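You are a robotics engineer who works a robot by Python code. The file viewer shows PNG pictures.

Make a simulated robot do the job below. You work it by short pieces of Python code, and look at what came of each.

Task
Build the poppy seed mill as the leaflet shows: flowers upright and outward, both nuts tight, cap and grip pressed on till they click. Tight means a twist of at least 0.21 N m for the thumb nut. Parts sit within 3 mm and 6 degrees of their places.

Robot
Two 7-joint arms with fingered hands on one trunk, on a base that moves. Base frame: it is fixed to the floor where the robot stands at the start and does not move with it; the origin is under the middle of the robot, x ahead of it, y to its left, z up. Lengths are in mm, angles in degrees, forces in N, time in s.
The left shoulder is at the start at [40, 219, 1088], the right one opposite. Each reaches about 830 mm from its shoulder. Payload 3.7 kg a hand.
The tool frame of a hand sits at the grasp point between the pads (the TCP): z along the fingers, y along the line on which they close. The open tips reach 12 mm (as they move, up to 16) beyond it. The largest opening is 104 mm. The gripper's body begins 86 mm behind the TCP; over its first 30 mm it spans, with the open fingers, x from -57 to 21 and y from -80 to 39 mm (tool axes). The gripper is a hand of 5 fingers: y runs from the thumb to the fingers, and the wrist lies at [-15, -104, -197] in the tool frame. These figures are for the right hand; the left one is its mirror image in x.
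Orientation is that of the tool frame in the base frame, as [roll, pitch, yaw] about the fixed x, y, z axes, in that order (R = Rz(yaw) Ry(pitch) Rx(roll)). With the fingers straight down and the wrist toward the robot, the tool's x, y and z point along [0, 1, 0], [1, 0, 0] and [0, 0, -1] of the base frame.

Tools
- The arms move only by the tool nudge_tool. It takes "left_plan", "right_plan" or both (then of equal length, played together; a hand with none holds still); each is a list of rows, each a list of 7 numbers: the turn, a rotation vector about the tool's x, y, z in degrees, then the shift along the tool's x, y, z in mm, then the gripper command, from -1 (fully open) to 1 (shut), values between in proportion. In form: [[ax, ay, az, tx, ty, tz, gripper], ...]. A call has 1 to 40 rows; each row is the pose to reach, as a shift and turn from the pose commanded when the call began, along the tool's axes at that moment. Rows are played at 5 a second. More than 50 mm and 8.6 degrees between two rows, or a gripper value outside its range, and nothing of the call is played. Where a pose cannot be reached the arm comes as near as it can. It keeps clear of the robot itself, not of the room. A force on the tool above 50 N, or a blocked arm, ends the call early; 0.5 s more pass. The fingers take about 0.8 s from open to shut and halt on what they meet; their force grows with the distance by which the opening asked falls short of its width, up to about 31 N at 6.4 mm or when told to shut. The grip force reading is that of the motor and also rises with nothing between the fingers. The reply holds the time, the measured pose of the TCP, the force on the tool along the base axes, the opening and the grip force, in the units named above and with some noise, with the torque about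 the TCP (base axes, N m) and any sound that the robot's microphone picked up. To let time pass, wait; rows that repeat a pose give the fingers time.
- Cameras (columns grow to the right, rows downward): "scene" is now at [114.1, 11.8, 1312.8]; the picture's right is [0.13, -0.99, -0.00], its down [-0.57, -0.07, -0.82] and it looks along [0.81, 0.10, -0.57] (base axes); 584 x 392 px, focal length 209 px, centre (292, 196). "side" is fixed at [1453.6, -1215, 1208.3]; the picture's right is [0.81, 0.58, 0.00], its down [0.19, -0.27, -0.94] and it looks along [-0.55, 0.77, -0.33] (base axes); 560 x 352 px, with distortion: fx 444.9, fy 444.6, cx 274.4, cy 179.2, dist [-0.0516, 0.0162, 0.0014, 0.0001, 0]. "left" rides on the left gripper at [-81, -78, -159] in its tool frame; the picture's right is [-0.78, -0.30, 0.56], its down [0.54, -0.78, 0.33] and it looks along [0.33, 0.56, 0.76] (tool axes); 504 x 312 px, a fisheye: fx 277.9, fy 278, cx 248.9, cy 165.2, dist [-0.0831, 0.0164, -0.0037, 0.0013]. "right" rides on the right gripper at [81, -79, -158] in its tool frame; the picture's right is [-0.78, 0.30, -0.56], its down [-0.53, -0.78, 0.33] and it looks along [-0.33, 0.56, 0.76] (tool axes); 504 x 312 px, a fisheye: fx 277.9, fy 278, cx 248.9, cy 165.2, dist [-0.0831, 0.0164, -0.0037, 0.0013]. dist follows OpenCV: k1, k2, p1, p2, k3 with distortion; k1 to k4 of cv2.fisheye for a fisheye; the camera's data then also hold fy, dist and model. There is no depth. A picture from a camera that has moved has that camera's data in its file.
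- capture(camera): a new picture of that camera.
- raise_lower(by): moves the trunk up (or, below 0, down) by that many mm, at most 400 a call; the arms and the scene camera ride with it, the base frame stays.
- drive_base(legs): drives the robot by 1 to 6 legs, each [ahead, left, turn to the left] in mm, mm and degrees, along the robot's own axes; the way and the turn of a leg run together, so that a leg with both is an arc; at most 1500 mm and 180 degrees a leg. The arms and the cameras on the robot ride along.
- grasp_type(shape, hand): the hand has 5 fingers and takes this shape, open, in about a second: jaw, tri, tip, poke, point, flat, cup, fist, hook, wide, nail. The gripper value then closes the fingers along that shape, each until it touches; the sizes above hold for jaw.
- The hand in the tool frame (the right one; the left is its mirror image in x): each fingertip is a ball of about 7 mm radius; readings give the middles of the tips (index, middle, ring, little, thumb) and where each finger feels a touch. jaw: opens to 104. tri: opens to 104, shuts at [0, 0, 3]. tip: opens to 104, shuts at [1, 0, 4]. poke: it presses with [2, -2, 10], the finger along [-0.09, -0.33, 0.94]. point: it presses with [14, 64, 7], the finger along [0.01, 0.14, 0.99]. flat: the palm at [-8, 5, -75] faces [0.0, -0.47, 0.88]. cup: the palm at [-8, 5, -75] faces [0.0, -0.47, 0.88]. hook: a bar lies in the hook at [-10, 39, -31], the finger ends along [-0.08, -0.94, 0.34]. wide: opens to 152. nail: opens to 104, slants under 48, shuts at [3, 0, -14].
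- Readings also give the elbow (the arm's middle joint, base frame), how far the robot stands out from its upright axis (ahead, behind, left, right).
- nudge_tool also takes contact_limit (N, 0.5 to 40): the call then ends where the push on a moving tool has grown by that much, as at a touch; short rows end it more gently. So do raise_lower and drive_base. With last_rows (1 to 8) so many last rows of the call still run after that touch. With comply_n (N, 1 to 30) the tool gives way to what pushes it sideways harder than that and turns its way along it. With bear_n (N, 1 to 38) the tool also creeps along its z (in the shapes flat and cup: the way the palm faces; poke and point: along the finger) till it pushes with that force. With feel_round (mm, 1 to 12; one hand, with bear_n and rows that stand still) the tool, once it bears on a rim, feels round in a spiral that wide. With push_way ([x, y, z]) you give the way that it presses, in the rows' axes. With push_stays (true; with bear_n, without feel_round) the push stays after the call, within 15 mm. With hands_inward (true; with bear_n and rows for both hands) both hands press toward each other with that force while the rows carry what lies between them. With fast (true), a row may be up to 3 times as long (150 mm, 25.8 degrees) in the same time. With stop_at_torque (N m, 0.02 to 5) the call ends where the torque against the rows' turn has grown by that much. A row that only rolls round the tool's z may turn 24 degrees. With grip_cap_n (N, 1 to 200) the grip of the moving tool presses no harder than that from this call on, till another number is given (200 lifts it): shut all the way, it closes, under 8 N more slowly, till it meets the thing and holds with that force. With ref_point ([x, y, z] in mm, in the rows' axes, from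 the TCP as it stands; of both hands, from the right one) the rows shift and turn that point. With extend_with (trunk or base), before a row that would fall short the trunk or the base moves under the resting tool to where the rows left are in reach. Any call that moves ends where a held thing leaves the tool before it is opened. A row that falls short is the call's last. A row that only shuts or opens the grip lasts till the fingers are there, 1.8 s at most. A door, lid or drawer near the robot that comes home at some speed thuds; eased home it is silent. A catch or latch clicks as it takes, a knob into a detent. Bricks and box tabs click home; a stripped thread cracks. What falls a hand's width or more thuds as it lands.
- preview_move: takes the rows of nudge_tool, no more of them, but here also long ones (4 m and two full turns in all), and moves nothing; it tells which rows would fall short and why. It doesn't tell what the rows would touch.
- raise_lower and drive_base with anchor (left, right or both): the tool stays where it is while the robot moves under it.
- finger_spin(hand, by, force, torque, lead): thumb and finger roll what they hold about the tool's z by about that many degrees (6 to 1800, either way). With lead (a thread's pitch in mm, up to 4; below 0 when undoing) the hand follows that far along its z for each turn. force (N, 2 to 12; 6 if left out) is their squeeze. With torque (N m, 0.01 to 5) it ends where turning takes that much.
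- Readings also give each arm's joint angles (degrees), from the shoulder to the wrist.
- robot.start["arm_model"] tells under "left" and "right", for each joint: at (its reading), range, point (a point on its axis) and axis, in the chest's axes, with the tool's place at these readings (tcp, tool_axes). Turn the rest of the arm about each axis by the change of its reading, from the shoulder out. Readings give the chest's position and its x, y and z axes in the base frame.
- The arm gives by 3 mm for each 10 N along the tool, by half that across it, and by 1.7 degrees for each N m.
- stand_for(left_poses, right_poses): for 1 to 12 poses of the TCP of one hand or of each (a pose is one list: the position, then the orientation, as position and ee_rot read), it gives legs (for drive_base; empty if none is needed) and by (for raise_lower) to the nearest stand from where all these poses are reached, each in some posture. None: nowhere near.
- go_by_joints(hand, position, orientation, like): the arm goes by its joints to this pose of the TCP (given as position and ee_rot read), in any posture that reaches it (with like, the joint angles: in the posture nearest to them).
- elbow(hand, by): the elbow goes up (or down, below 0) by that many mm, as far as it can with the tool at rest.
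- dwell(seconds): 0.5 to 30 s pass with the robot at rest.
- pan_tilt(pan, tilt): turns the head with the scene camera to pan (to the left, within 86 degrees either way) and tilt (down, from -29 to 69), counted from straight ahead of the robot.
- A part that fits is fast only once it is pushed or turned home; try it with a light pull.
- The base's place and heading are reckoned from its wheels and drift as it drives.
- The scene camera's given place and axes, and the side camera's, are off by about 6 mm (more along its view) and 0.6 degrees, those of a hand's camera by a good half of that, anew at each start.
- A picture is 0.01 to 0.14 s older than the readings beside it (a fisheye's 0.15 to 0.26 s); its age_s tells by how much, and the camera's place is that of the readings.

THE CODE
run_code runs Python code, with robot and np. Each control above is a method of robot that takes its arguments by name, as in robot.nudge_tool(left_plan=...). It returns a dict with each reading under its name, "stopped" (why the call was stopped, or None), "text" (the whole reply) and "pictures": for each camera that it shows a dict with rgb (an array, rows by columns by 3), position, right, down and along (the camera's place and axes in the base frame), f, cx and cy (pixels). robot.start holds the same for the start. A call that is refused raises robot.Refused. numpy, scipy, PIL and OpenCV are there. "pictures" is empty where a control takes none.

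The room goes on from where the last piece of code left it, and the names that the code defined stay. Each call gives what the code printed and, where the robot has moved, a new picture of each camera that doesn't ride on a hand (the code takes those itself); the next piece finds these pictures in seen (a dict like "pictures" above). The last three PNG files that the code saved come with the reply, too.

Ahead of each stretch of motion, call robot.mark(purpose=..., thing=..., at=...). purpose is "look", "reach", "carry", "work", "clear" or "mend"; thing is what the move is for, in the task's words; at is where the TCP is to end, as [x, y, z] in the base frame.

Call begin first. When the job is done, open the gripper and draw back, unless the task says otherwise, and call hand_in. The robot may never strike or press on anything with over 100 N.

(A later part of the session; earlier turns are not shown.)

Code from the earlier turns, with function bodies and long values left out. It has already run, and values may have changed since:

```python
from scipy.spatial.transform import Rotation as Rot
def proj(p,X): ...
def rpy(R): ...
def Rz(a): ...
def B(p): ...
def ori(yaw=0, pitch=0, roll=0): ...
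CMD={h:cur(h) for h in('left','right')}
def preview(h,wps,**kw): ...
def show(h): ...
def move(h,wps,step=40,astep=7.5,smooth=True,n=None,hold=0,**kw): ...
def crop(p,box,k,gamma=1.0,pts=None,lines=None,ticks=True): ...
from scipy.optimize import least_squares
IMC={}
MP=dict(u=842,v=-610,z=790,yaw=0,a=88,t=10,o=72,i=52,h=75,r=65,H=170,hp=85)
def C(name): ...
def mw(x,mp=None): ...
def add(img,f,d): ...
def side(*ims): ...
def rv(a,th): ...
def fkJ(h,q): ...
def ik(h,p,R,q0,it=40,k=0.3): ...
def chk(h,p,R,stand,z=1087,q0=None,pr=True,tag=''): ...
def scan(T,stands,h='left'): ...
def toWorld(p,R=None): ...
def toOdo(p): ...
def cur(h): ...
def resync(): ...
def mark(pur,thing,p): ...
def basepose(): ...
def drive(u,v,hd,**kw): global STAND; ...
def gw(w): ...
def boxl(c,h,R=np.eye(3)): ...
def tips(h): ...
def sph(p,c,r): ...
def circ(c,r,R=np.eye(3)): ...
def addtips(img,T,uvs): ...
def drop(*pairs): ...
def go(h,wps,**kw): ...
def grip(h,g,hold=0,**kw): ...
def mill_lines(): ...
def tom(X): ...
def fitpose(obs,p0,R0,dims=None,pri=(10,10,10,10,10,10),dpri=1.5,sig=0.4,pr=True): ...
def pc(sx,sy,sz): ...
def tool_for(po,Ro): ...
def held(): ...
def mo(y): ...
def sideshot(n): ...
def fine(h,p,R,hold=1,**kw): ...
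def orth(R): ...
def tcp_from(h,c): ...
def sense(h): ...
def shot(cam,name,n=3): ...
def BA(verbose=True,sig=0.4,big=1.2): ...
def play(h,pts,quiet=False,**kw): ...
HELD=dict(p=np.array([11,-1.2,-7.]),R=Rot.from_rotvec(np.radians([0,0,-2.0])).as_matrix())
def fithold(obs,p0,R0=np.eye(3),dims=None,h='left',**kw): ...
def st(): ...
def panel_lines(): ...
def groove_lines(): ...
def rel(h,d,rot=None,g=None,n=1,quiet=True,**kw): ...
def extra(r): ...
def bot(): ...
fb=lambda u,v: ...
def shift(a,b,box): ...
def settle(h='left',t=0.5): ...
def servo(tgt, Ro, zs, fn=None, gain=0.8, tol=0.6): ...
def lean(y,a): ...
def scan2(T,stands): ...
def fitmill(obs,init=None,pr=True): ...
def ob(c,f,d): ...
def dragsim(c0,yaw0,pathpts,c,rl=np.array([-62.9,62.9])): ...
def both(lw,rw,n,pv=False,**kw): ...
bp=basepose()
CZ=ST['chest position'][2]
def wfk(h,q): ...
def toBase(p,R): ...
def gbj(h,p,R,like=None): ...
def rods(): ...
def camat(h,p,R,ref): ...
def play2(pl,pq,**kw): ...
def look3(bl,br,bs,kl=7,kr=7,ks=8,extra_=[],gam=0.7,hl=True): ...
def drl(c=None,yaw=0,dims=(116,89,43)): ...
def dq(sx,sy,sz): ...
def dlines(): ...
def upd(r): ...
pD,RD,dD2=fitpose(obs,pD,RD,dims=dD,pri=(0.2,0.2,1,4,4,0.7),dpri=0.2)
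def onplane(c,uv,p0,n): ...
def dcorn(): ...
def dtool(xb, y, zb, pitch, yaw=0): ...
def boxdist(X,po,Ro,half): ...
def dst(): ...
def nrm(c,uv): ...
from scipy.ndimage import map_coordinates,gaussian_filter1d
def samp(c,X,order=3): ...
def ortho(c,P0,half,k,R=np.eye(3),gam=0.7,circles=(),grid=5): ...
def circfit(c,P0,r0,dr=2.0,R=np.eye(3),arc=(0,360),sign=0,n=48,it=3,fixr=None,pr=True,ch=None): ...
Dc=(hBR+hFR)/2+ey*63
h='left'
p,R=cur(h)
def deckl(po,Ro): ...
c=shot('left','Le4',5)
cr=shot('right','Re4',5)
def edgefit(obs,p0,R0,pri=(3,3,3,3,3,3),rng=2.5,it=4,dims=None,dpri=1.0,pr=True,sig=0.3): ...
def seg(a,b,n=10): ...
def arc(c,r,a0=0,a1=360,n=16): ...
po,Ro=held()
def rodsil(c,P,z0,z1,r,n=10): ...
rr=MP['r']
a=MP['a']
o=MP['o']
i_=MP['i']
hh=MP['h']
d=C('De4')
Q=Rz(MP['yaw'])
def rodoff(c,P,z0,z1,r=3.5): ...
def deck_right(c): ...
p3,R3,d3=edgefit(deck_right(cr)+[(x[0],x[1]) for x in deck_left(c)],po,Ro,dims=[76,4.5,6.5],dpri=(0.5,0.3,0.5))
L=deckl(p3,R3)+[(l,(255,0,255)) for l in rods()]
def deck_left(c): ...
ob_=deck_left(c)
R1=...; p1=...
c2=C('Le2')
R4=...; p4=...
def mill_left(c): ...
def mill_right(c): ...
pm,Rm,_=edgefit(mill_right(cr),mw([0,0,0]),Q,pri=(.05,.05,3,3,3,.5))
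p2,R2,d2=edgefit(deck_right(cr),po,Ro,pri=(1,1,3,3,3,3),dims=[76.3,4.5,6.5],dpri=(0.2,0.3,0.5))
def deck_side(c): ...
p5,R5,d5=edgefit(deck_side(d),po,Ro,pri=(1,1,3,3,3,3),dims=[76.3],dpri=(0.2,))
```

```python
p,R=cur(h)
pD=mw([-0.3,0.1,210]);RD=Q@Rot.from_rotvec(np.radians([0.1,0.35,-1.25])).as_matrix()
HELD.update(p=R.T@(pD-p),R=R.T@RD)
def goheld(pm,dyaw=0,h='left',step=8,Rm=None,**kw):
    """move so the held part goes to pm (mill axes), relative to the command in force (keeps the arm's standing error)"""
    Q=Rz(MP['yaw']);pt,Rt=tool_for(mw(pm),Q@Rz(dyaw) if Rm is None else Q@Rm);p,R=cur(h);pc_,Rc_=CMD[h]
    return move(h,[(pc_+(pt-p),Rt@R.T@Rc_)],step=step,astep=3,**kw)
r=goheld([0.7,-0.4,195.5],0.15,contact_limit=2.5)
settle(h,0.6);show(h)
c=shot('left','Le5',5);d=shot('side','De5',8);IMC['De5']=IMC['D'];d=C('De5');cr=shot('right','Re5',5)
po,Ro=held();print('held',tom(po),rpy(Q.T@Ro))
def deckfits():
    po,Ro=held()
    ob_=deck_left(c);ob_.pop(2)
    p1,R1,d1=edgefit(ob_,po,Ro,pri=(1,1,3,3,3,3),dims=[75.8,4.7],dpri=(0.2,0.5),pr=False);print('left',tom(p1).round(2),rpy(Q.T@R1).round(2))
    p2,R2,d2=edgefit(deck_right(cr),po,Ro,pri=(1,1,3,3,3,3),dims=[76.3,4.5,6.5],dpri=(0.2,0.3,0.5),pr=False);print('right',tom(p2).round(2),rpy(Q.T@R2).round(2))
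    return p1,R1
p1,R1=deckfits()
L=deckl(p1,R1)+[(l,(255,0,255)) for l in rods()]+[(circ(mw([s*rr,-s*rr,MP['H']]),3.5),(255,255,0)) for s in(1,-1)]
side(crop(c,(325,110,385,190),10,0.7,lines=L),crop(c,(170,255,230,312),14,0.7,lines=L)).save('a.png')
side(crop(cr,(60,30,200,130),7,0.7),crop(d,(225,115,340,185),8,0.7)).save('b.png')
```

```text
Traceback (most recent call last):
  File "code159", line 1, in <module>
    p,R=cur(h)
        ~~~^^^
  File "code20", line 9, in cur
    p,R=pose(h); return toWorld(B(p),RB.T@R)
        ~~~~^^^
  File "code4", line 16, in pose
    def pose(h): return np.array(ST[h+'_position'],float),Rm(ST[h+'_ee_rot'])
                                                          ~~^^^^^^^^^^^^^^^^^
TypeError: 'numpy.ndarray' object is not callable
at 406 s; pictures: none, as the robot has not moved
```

```python
import linecache,re,types
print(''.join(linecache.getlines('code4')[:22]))
def Rm(e): return Rot.from_euler('xyz',e,degrees=True).as_matrix()
names=set()
for i in range(1,159):
    for l in linecache.getlines('code%d'%i):
        m=re.match(r'def (\w+)\(',l)
        if m: names.add(m.group(1))
print([n for n in names if not callable(globals().get(n))])
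print(sorted(names))
```

```text
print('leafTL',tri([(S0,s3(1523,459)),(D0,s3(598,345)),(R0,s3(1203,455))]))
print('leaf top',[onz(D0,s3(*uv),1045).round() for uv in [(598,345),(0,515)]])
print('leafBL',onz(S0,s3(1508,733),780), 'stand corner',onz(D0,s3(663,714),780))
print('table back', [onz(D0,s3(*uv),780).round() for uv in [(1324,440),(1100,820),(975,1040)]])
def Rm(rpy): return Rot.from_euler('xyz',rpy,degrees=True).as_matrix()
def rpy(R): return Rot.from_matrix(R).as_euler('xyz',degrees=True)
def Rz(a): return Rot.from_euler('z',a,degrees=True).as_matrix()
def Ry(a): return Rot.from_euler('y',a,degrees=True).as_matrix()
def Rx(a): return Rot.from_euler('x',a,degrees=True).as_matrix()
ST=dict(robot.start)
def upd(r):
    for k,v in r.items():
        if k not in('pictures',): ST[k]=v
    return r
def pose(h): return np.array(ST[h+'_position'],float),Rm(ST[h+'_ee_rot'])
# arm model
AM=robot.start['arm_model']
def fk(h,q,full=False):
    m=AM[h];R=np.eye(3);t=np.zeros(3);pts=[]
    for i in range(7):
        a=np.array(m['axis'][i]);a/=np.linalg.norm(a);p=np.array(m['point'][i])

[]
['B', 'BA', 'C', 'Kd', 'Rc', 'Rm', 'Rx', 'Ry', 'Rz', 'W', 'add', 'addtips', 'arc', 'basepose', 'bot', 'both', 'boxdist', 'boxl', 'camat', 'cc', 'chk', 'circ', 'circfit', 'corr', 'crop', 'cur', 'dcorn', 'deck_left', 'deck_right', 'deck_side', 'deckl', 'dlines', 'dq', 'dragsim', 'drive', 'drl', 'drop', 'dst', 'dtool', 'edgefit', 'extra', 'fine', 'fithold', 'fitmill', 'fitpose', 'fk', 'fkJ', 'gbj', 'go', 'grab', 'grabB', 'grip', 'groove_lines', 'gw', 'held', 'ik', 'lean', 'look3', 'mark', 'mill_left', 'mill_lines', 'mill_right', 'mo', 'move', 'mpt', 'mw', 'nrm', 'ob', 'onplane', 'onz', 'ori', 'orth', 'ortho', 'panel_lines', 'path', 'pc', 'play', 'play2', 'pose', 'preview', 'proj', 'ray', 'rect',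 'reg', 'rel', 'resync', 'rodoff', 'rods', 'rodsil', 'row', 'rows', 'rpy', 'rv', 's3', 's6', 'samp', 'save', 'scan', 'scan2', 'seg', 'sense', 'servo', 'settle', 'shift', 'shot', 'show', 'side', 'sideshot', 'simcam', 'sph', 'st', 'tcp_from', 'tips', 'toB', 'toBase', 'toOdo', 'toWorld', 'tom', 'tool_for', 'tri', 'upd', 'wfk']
at 406 s; pictures: none, as the robot has not moved
```

```python
import dis,builtins
def gl(code):
    s={i.argval for i in dis.get_instructions(code) if i.opname=='LOAD_GLOBAL'}
    for k in code.co_consts:
        if isinstance(k,types.CodeType): s|=gl(k)
    return s
use={}
for n in names:
    for g in gl(globals()[n].__code__):
        if g not in names and not hasattr(builtins,g): use.setdefault(g,[]).append(n)
print({k:v[:3] for k,v in use.items() if k not in('np','robot')})
p,R=cur(h)
pD=mw([-0.3,0.1,210]);RD=Q@Rot.from_rotvec(np.radians([0.1,0.35,-1.25])).as_matrix()
HELD.update(p=R.T@(pD-p),R=R.T@RD)
def goheld(pm,dyaw=0,h='left',step=8,Rq=None,**kw):
    """move so the held part goes to pm (mill axes), relative to the command in force (keeps the arm's standing error)"""
    Q=Rz(MP['yaw']);pt,Rt=tool_for(mw(pm),Q@Rz(dyaw) if Rq is None else Q@Rq);p,R=cur(h);pc_,Rc_=CMD[h]
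    return move(h,[(pc_+(pt-p),Rt@R.T@Rc_)],step=step,astep=3,**kw)
r=goheld([0.7,-0.4,195.5],0.15,contact_limit=2.5)
settle(h,0.6);show(h)
def side8(n,k=8):
    shot('side',n,k);IMC[n]=IMC['D'];return C(n)
c=shot('left','Le5',5);d=side8('De5');cr=shot('right','Re5',5)
po,Ro=held();print('held',tom(po),rpy(Q.T@Ro))
def deckfits():
    po,Ro=held()
    ob_=deck_left(c);ob_.pop(2)
    p1,R1,d1=edgefit(ob_,po,Ro,pri=(1,1,3,3,3,3),dims=[75.8,4.7],dpri=(0.2,0.5),pr=False);print('left',tom(p1).round(2),rpy(Q.T@R1).round(2))
    p2,R2,d2=edgefit(deck_right(cr),po,Ro,pri=(1,1,3,3,3,3),dims=[76.3,4.5,6.5],dpri=(0.2,0.3,0.5),pr=False);print('right',tom(p2).round(2),rpy(Q.T@R2).round(2))
    return p1,R1
p1,R1=deckfits()
L=deckl(p1,R1)+[(l,(255,0,255)) for l in rods()]+[(circ(mw([s*rr,-s*rr,MP['H']]),3.5),(255,255,0)) for s in(1,-1)]
side(crop(c,(325,110,385,190),10,0.7,lines=L),crop(c,(170,255,230,312),14,0.7,lines=L)).save('a.png')
side(crop(cr,(60,30,200,130),7,0.7),crop(d,(225,115,340,185),8,0.7)).save('b.png')
```

```text
{'Q': ['dst', 'rodoff', 'dtool'], 'Rot': ['dst', 'Ry', 'ik'], 'STAND': ['drive', 'shot', 'basepose'], 'ST': ['drive', 'sense', 'upd'], 'STP': ['drive', 'corr', 'toOdo'], 'STC': ['drive', 'corr', 'basepose'], 'QN': ['chk'], 'IM': ['reg', 'shot', 'addtips'], 'MP': ['mw', 'fitmill', 'mo'], 'least_squares': ['fitmill', 'circfit', 'fitpose'], '_upd0': ['upd'], 'CMD': ['rel', 'rows', 'fine'], 'gaussian_filter1d': ['circfit', 'edgefit'], 'HELD': ['held', 'tool_for', 'fithold'], 'Image': ['save', 'crop', 'rect'], 'AM': ['fkJ', 'fk'], 'AX': ['fkJ'], 'RB': ['B', 'cur', 'W'], 'LIM': ['ik'], 'PD': ['panel_lines', 'st', 'bot'], 'TIPOBS': ['addtips', 'BA'], 'dD': ['dcorn', 'dlines', 'dtool'], 'bp': ['wfk'], 'CZ': ['wfk'], 'cv2': ['shift', 'crop', 'rect'], 'ImageDraw': ['crop',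 'ortho'], 'CAMC': ['corr', 'BA'], 'OBS': ['drop', 'add', 'BA'], 'HB': ['basepose'], 'R1b': ['simcam'], 'L1b': ['simcam'], 'DOWN': ['ori'], 'GRIP': ['play', 'play2', 'path'], 'PchipInterpolator': ['path'], 'Slerp': ['path'], 'IMC': ['C', 'BA', 'sideshot'], 'CT': ['tcp_from'], 'hh': ['mill_left'], 'rr': ['mill_left'], 'a': ['mill_left', 'mill_right'], 'o': ['mill_left', 'mill_right'], 'VERB': ['extra'], '_extra': ['extra'], 'DC': ['drl'], 'map_coordinates': ['edgefit', 'samp'], 'cl': ['look3'], 'cr': ['look3'], 'sd': ['look3'], 'i_': ['mill_right'], 'LOOSE': ['BA'], 'PTS': ['BA']}
left t 409.5 pos [ 835.8 -597.4 1002.7] err [-1.  -0.2 -0.4] rot err [-0.1  0.2 -0.6] F [ 0.4 -0.4 -2.6] T [0.01 0.03 0.  ] w 46.6 gf 11.9 q [88.6, 10.1, -87.7, 67.7, 51.3, -97.7, 98.9]
left t 410.2 pos [ 835.6 -597.3 1002.9] err [-1.2 -0.1 -0.2] rot err [-0.1  0.2 -0.6] F [ 0.1  0.3 -2.5] T [-0.02  0.02 -0.01] w 46.6 gf 11.9 q [88.6, 10.1, -87.7, 67.9, 51.3, -97.8, 98.9]
held [-9.51508929e-01  1.78756447e-01  1.95457985e+02] [-0.15542793  0.22885198 -0.01518103]
left [ -0.93  -0.34 196.12] [-1.16 -0.44 -0.27]
right [ -5.95  -3.09 199.83] [-2.04 -1.67 -1.16]
at 412 s; pictures: scene, side, a.png, b.png
```

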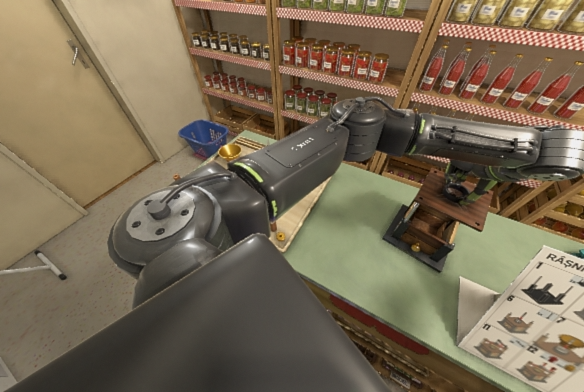

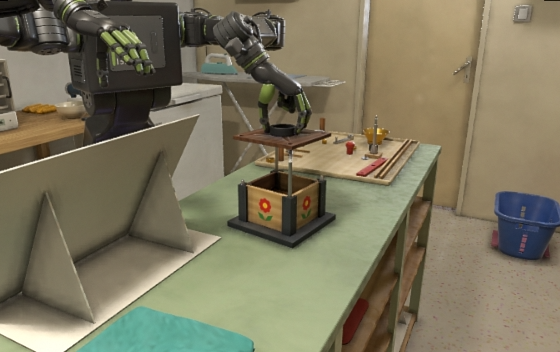

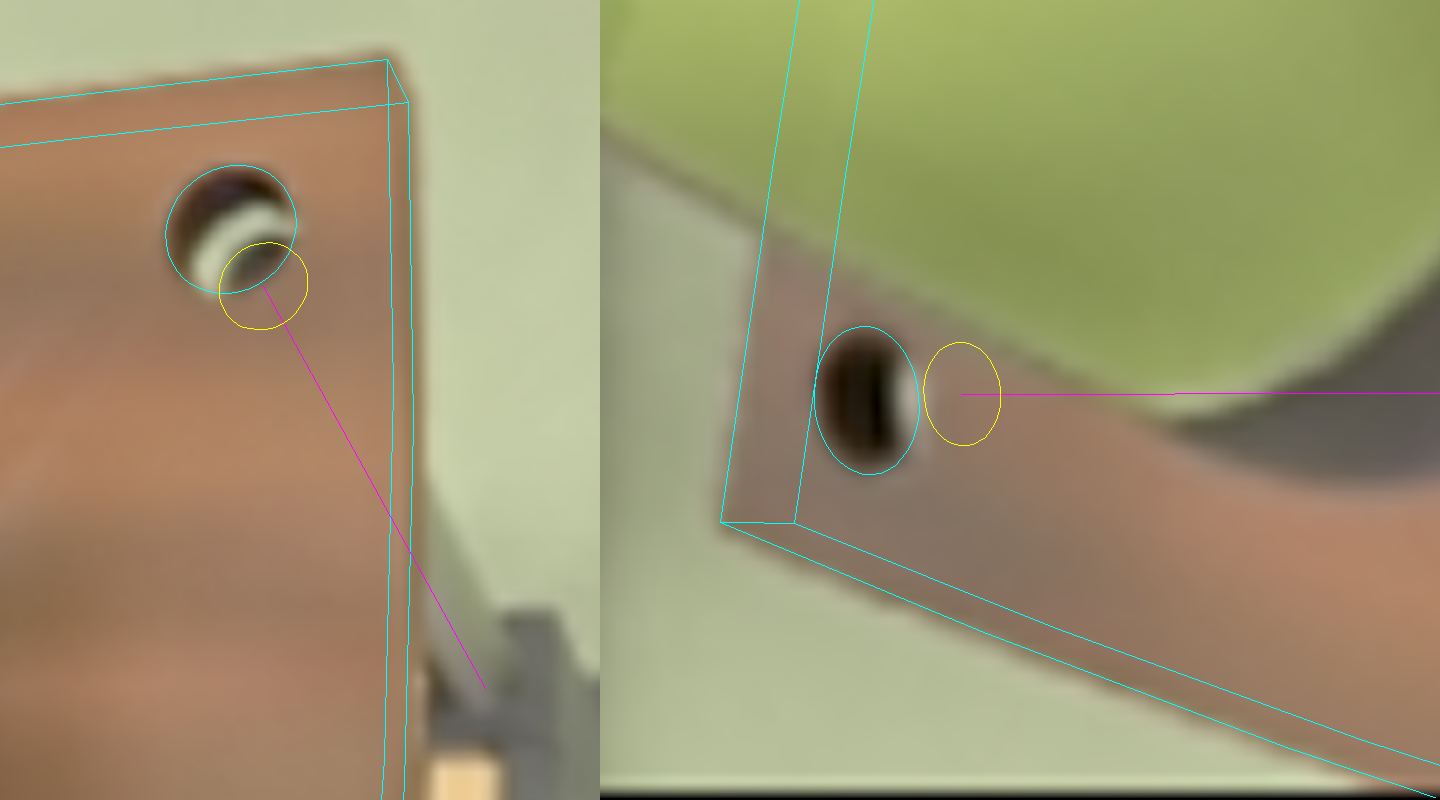

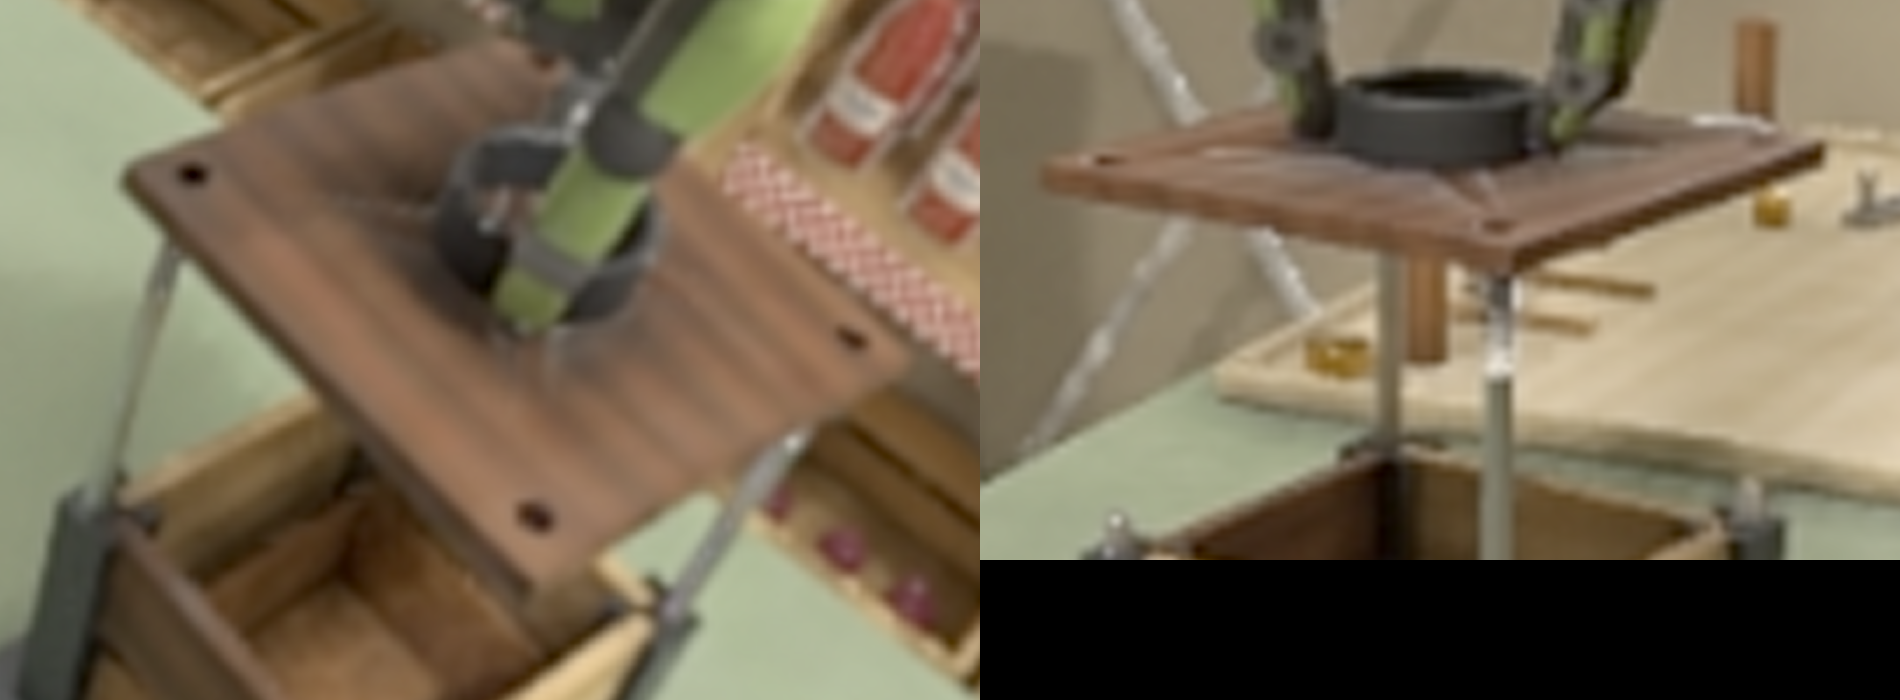

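```python
r=goheld([0.3,0.3,194],0.2,contact_limit=2.5,quiet=True)
print(tom(held()[0]))
p,R=CMD[h]
r=move(h,[(p+[0,0,-14],R)],step=3,contact_limit=2)
settle(h,0.5);show(h)
c=shot('left','Le6',4);d=side8('De6',4);cr=shot('right','Re6',3)
po,Ro=held();print('held',tom(po),rpy(Q.T@Ro))
p1,R1=deckfits()
L=deckl(p1,R1)+[(l,(255,0,255)) for l in rods()]+[(circ(mw([s*rr,-s*rr,MP['H']]),3.5),(255,255,0)) for s in(1,-1)]
side(crop(c,(325,100,385,180),10,0.7,lines=L),crop(c,(160,255,220,312),14,0.7,lines=L)).save('a.png')
side(crop(cr,(60,30,200,130),7,0.7),crop(d,(225,115,340,185),8,0.7)).save('b.png')
```

```text
[  0.39853876   0.27780011 194.24515301]
left t 415.9 pos [ 838.3 -597.5  988.6] err [ 0.3 -0.2  1. ] rot err [-0.   0.1 -0.2] F [-0.4  0.8 -2.7] T [ 0.02  0.02 -0.03] w 46.6 gf 11.8 q [87.1, 9.6, -88.3, 67.0, 50.0, -97.0, 99.8]
left t 416.5 pos [ 838.2 -597.6  988.8] err [ 0.2 -0.3  1.1] rot err [-0.   0.1 -0.2] F [-0.8  0.4 -1.9] T [0.   0.01 0.02] w 46.6 gf 12.1 q [87.1, 9.6, -88.3, 67.0, 50.0, -97.0, 99.8]
held [2.03150922e+00 1.46819917e-01 1.81100191e+02] [ 0.14718132 -0.14062756  0.56094832]
left [  1.39  -0.72 182.82] [-1.48 -1.23 -0.1 ]
right [  2.65   1.04 177.36] [-0.64 -1.46  0.21]
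at 418 s; pictures: scene, side, a.png, b.png
```

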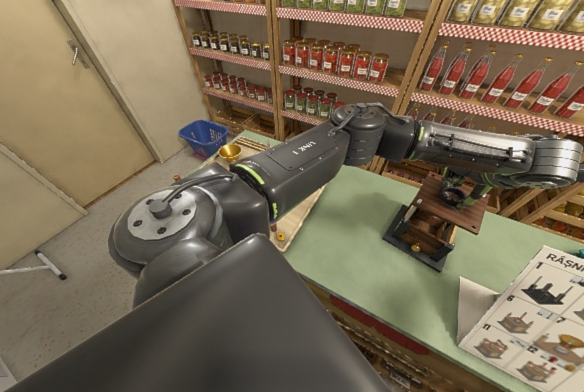

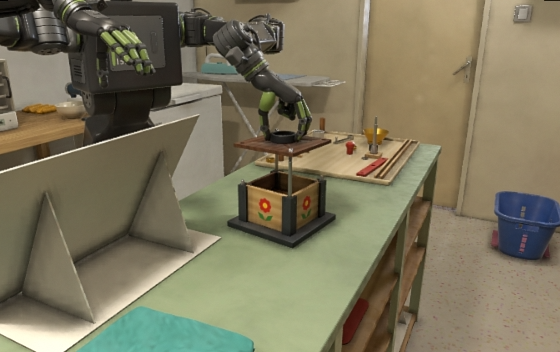

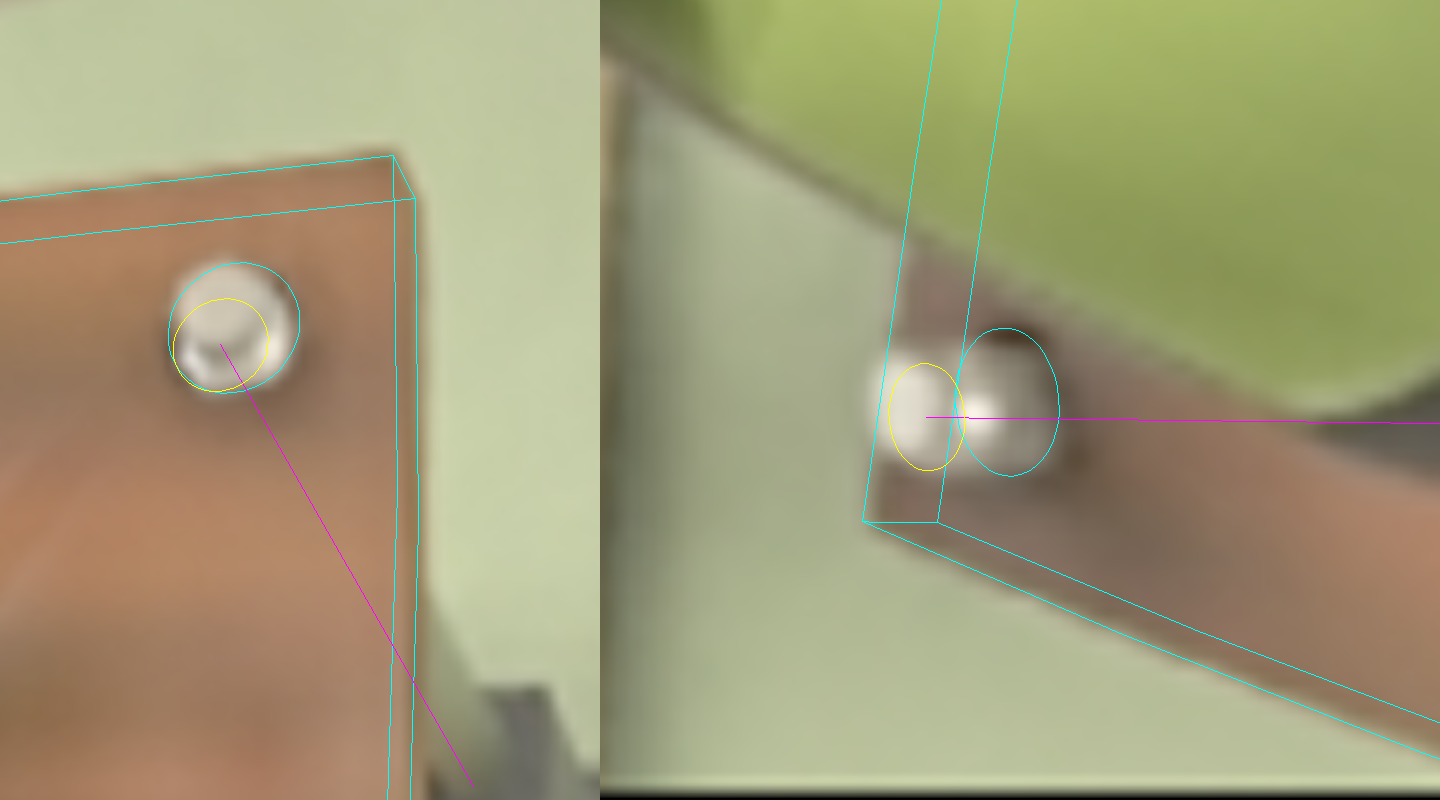

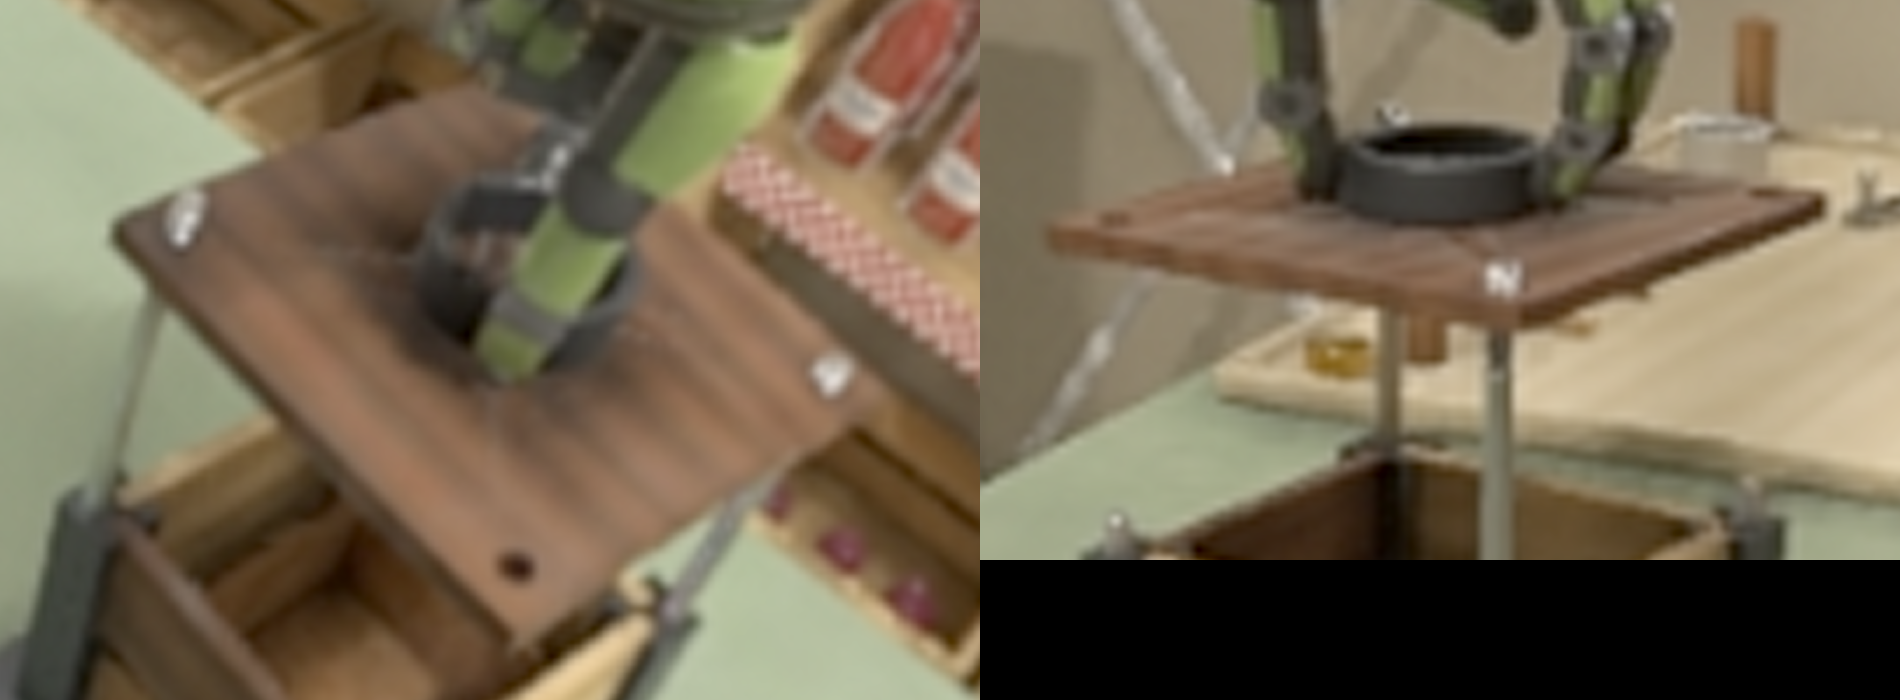

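```python
p,R=CMD[h]
R2=Rz(-0.3)@R
r=move(h,[(p+Q@[-0.8,0.2,-12],R2),(p+Q@[-0.8,0.2,-72],R2)],step=6,contact_limit=3)
print(tom(held()[0]))
if not r['stopped']:
    r=move(h,[(p+Q@[-0.8,0.2,-93],R2)],step=3,contact_limit=3)
settle(h,0.5);show(h)
c=shot('left','Le7',4);d=side8('De7',4);cr=shot('right','Re7',3)
po,Ro=held();print('held',tom(po),rpy(Q.T@Ro))
L=deckl(mw([0,0,91.2]),Q)
crop(c,(120,60,504,312),4,0.8,lines=L).save('a.png')
side(crop(cr,(20,70,180,200),6,0.7),crop(d,(220,150,340,250),8,0.7)).save('b.png')
```

```text
left t 422.8 pos [ 836.4 -597.4  915.4] err [-0.9 -0.3 -0.3] rot err [0.  0.  0.1] F [-0.2 -1.  -2. ] T [-0.   -0.03 -0.04] w 46.6 gf 12.2 q [80.9, 8.8, -92.1, 64.7, 46.6, -90.8, 103.3]
[  0.15686597   0.1699805  107.71199478]
left t 424.8 pos [ 835.6 -598.1  901.2] err [0. 0. 0.] rot err [0. 0. 0.] F [ 0.9 -0.9 -1.2] T [ 0.01  0.04 -0.02] w 46.9 gf 11.9 q [79.5, 8.3, -92.2, 63.6, 45.5, -89.8, 103.5]
  | stopped in row 7 (left hand): the force on the tool changed by as much as was asked; the commanded pose now lies on the row's line, as far along as the tool got
left t 425.5 pos [ 835.6 -598.1  901.2] err [ 0. -0. -0.] rot err [-0.  0. -0.] F [ 0.5  0.6 -0.7] T [-0.01  0.02 -0.02] w 46.9 gf 11.9 q [79.5, 8.3, -92.2, 63.6, 45.5, -89.8, 103.5]
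held [-0.46962374 -0.712356   93.50039581] [ 0.16576484 -0.05397918  0.58763952]
at 426 s; pictures: scene, side, a.png, b.png
```

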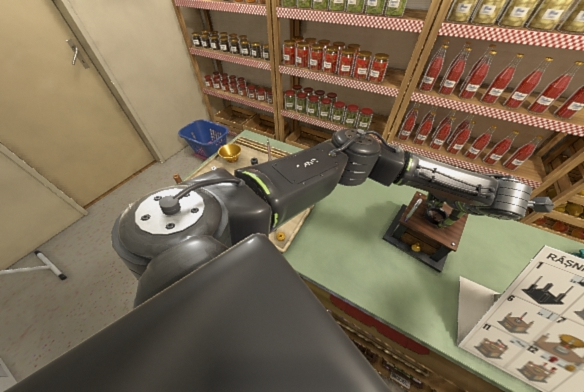

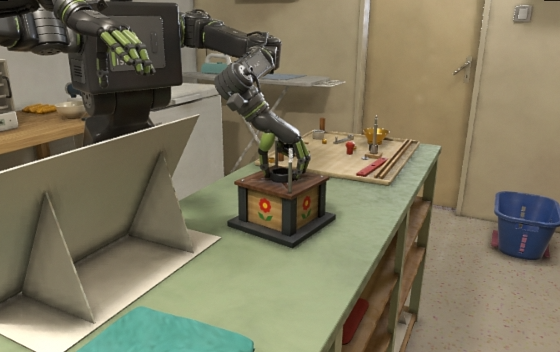

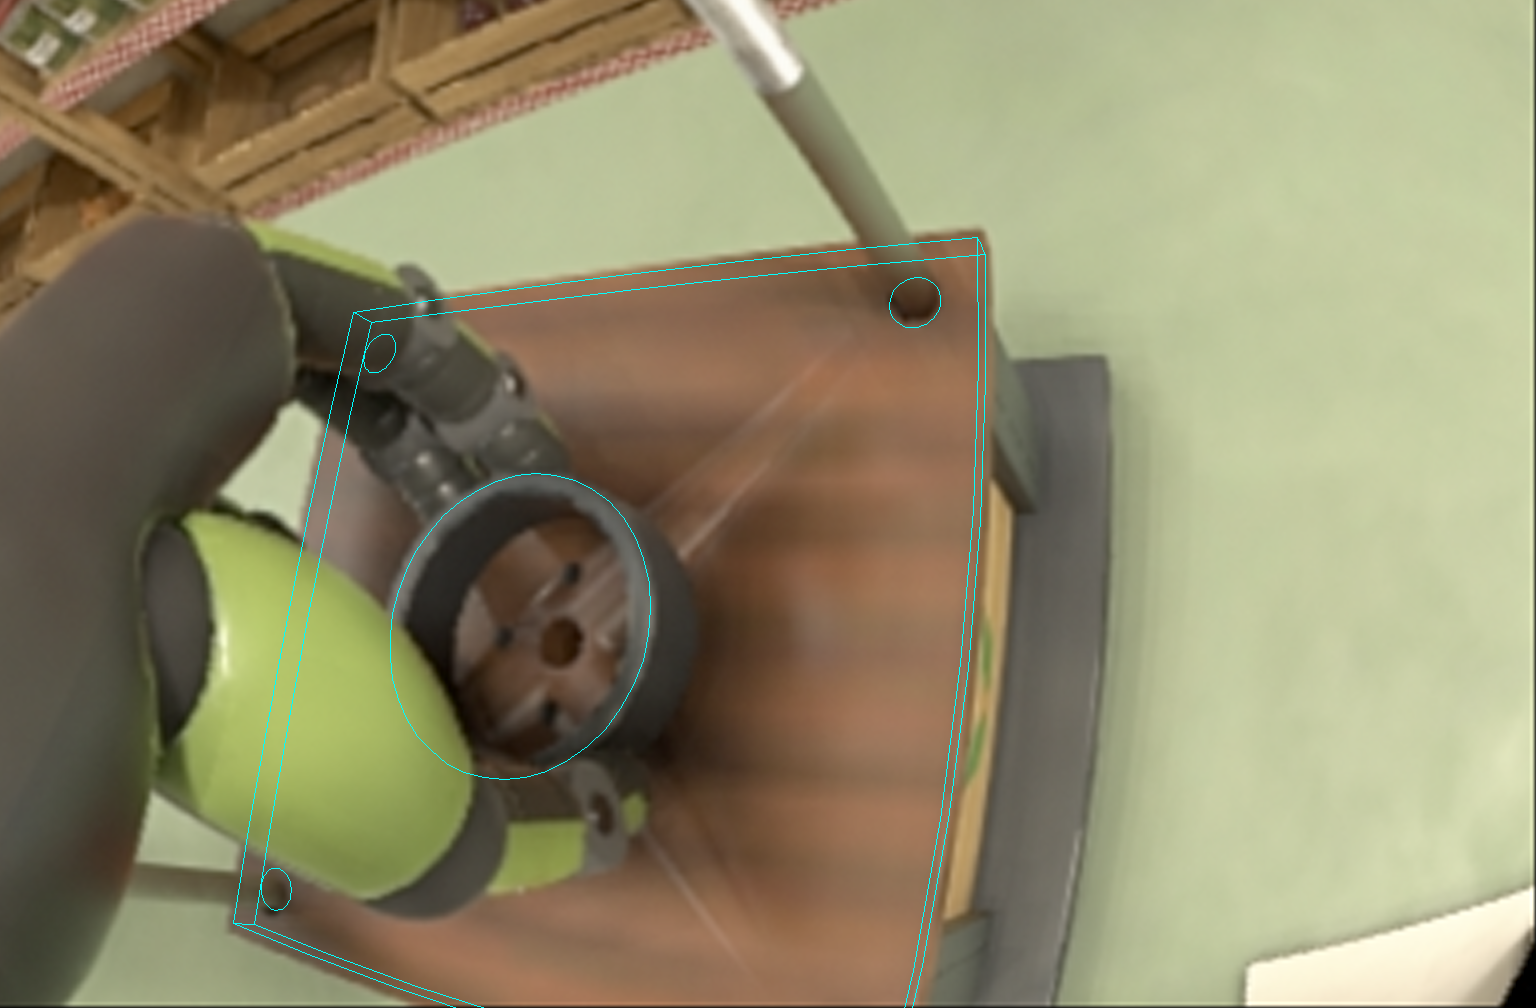

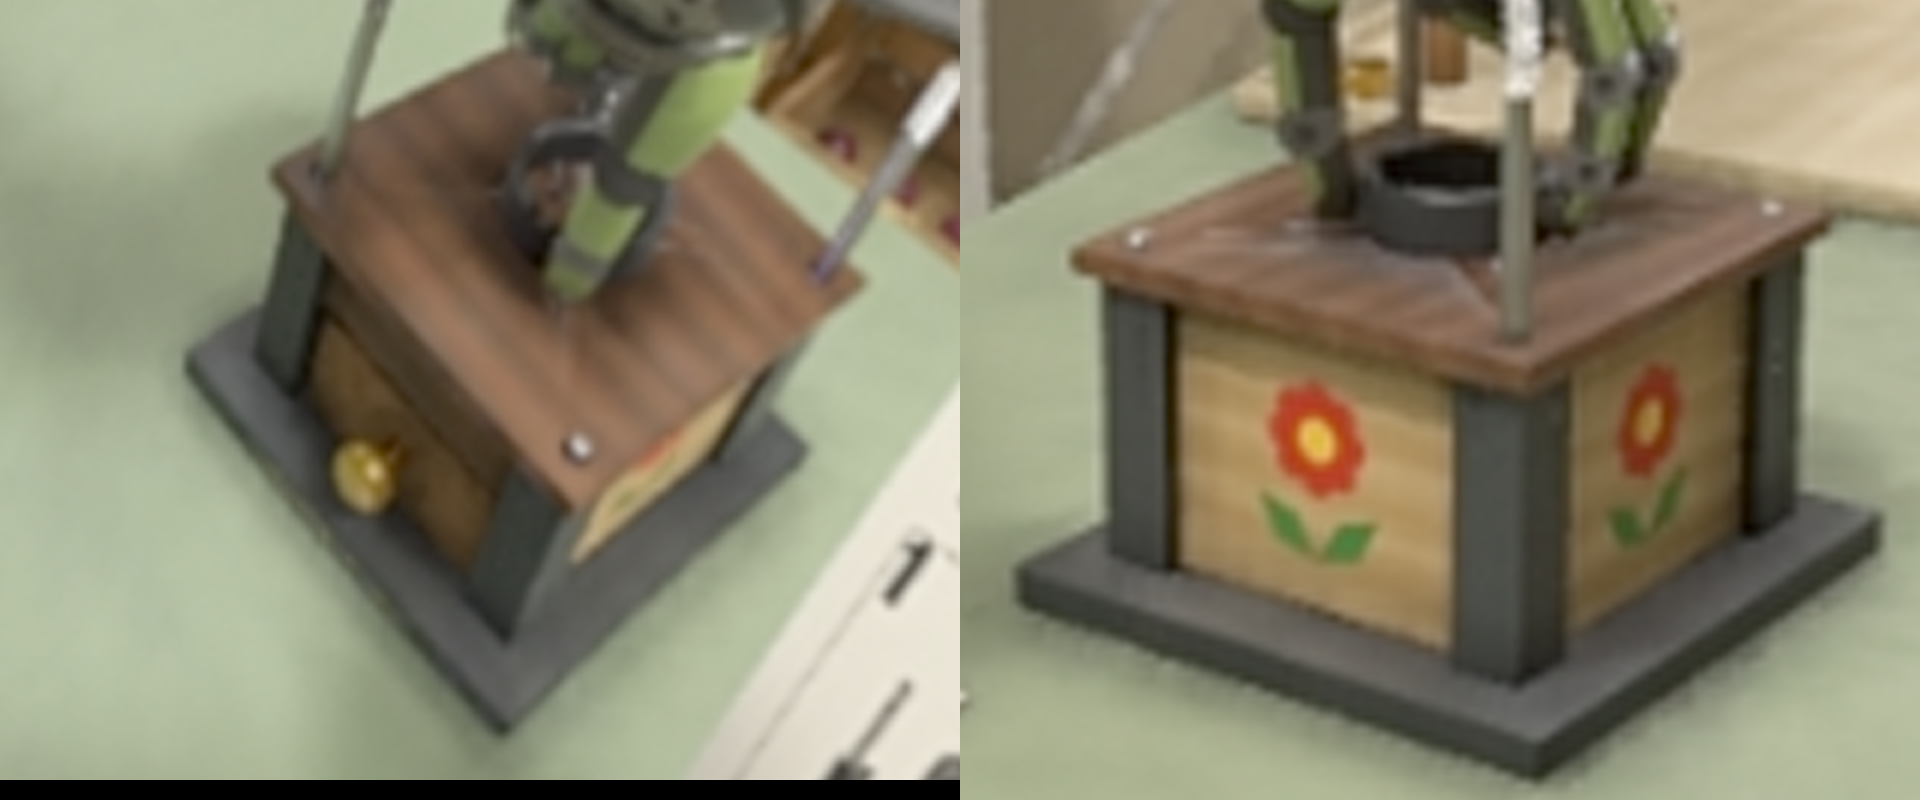

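```python
ims=[crop(C(n),(0,0,504,312),1.9,0.9) for n in ('R2','R3')]
side(*ims).save('a.png')
ims=[crop(C(n),(0,0,504,312),1.9,0.9) for n in ('R4','R1')]
side(*ims).save('b.png')
```

```text
at 426 s; pictures: a.png, b.png
```

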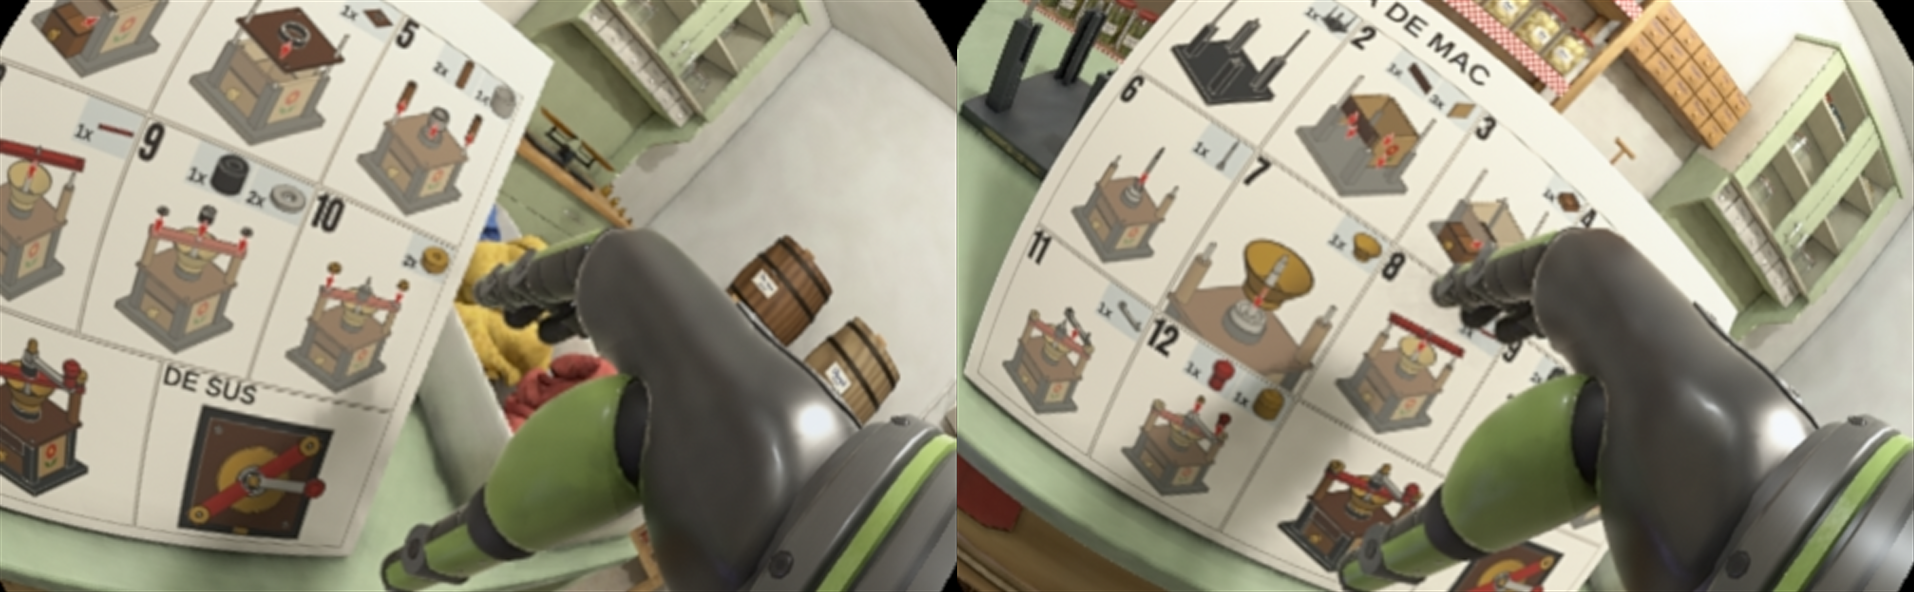

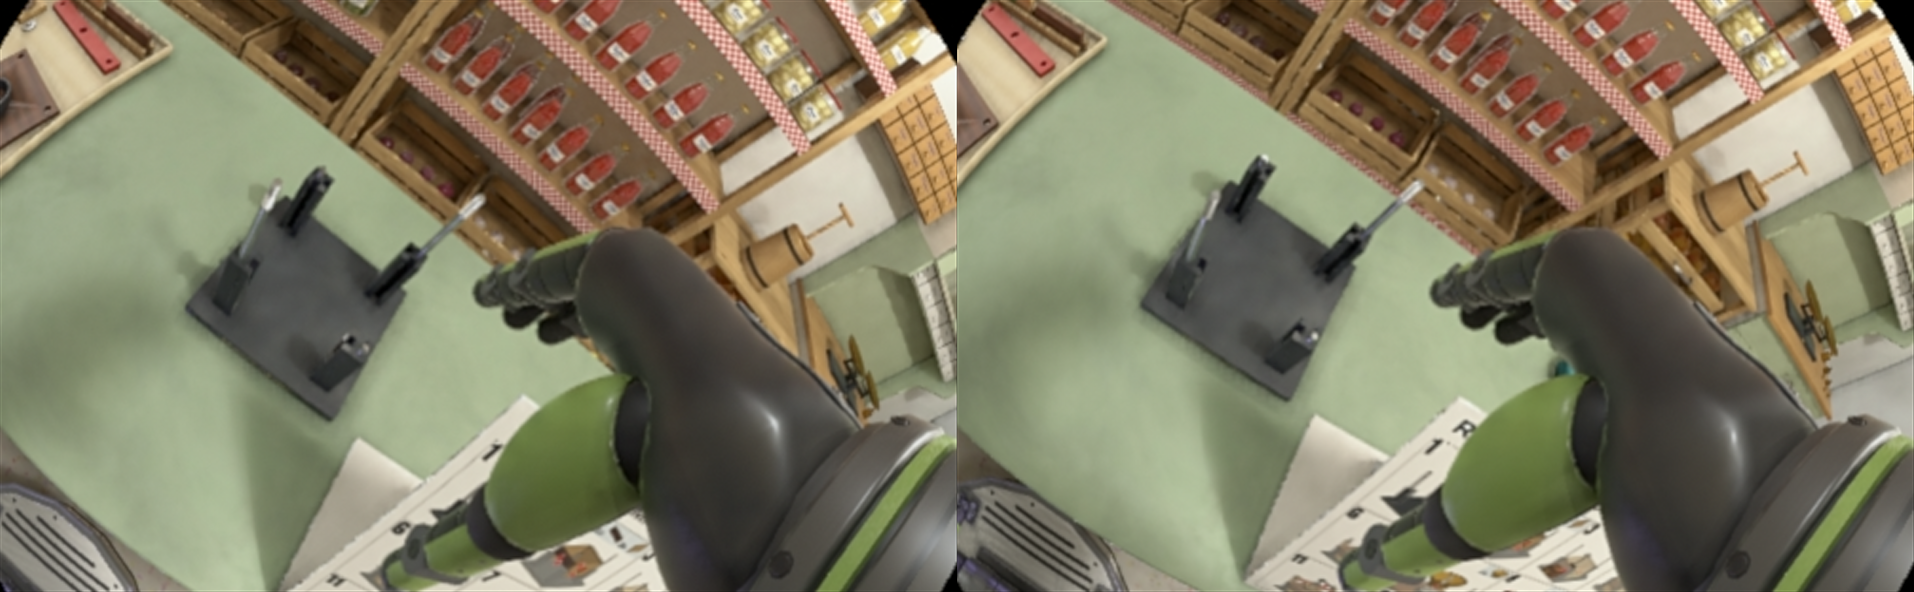

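```python
print(bp,CZ)
FL=mw([-rr,rr,0]);BR=mw([rr,-rr,0]);print(FL,BR)
for y in(-100,-80,-60,-40): chk('left',[624,-158,842],ori(y),bp,z=CZ,tag='sl1 %d'%y)
for y in(-80,-60,-40,-20,0,20): 
    chk('left',[FL[0],FL[1],1045],ori(y),bp,z=CZ,tag='FLhi %d'%y)
    chk('left',[FL[0],FL[1],942],ori(y),bp,z=CZ,tag='FLlo %d'%y)
for y in(-40,-20,0,20): 
    chk('left',[BR[0],BR[1],1045],ori(y),bp,z=CZ,tag='BRhi %d'%y)
    chk('left',[BR[0],BR[1],942],ori(y),bp,z=CZ,tag='BRlo %d'%y)
for y in(-20,0,20,40,60): 
    chk('left',[612,266,842],ori(y),bp,z=CZ,tag='sl2 %d'%y)
    chk('left',[629.5,186,808],ori(y),bp,z=CZ,tag='ring %d'%y)
p,R=CMD[h]
wps=[(p+[0,0,105],R),([812,-400,1015],ori(-15)),([715,-235,975],ori(-55)),([626,-157,892],ori(-70))]
preview(h,wps)
```

```text
(np.float64(238.67252275403925), np.float64(-427.36548116177784), np.float64(-23.11243258042801)) 1200.9
[ 784.52351435 -521.63564427  795.77456509] [ 885.0548659  -668.44846898  795.77456509]
sl1 -100   left err 0 margin 34 [  65  100 -102  110  128  -48  -96] elbow [ 453.   63. 1213.]
sl1 -80    left err 0 margin 29 [  67  105 -107  115  125  -33  -80] elbow [ 425.   69. 1221.]
sl1 -60    left err 0 margin 22 [  56  108 -102  122  115  -15  -56] elbow [ 418.   69. 1243.]
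sl1 -40    left err 0 margin 15 [ 42 109 -95 129  10 -10  65] elbow [ 427.   64. 1262.]
FLhi -80   left err 0 margin 43 [ 77  41 -64  91  87 -72 -11] elbow [ 664. -162. 1155.]
FLlo -80   left err 0 margin 50 [ 62  39 -60  90  78 -65 -15] elbow [ 647. -160. 1092.]
FLhi -60   left err 0 margin 45 [ 80  42 -68  99  74 -70  18] elbow [ 663. -153. 1164.]
FLlo -60   left err 0 margin 46 [ 64  41 -65  98  62 -63  15] elbow [ 647. -150. 1098.]
FLhi -40   left err 0 margin 41 [ 87  42 -78 103  64 -74  46] elbow [ 667. -158. 1191.]
FLlo -40   left err 0 margin 41 [ 68  41 -72 103  49 -69  45] elbow [ 653. -157. 1113.]
FLhi -20   left err 0 margin 36 [ 98  38 -92 104  61 -79  73] elbow [ 670. -179. 1236.]
FLlo -20   left err 0 margin 38 [ 77  37 -85 104  44 -77  73] elbow [ 667. -179. 1145.]
FLhi 0     left err 0 margin 30 [ 106   30 -104  101   66  -85   96] elbow [ 668. -216. 1277.]
FLlo 0     left err 0 margin 31 [  89   31 -100  101   50  -84   99] elbow [ 677. -218. 1193.]
FLhi 20    left err 0 margin 25 [ 112   22 -112   95   75  -90  114] elbow [ 659. -258. 1307.]
FLlo 20    left err 0 margin 26 [  96   23 -109   94   61  -89  119] elbow [ 676. -263. 1225.]
BRhi -40   left err 0 margin 30 [ 87   7 -72  48  62 -66  23] elbow [ 660. -345. 1193.]
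BRlo -40   left err 0 margin 30 [ 77   7 -72  46  55 -58  24] elbow [ 653. -345. 1135.]
BRhi -20   left err 0 margin 27 [ 90   4 -79  47  56 -72  48] elbow [ 654. -362. 1205.]
BRlo -20   left err 0 margin 27 [ 79   4 -78  46  46 -65  51] elbow [ 648. -363. 1143.]
BRhi 0     left err 0 margin 20 [ 93  -3 -87  38  56 -78  66] elbow [ 635. -400. 1220.]
BRlo 0     left err 0 margin 19 [ 81  -4 -84  36  45 -72  70] elbow [ 631. -402. 1158.]
BRhi 20    left err 4 margin 3 [ 94 -20 -88   8  55 -81  72] elbow [ 577. -472. 1222.]
BRlo 20    left err 5 margin 3 [ 83 -20 -88   8  48 -73  78] elbow [ 577. -471. 1169.]
sl2 -20    left err 0 margin 26 [ 141  119 -109   28   93  -79  -88] elbow [ 396.   54. 1089.]
ring -20   left err 0 margin 14 [ 132  133 -119   61   99  -64  -70] elbow [ 324.   41. 1060.]
sl2 0      left err 0 margin 17 [ 129  130 -110   52   95  -62  -58] elbow [ 330.   50. 1078.]
ring 0     left err 0 margin 13 [ 117  134 -124   74  101  -42  -43] elbow [ 290.   51. 1097.]
sl2 20     left err 0 margin 16 [ 113  131 -117   66   95  -41  -26] elbow [ 295.   58. 1116.]
ring 20    left err 0 margin 37 [  31  108 -110   84   93   18   35] elbow [ 438.   60. 1265.]
sl2 40     left err 0 margin 39 [  11  108 -101   76   94   17   61] elbow [ 463.   50. 1278.]
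ring 40    left err 0 margin 29 [  55  112 -118   91    8  -15  126] elbow [ 395.   71. 1254.]
sl2 60     left err 0 margin 36 [  38  111 -109   81   44  -13  113] elbow [ 418.   63. 1274.]
ring 60    left err 0 margin 38 [  46  109 -109   94   29  -29  127] elbow [ 419.   66. 1257.]
19 rows: every row is in reach
left fingertips at the last pose, as now bent (base frame): [[653.0, -79.0, 888.0], [669.0, -71.0, 888.0], [666.0, -32.0, 958.0], [676.0, -25.0, 963.0], [630.0, -20.0, 889.0]]
at 429 s; pictures: scene, side
```

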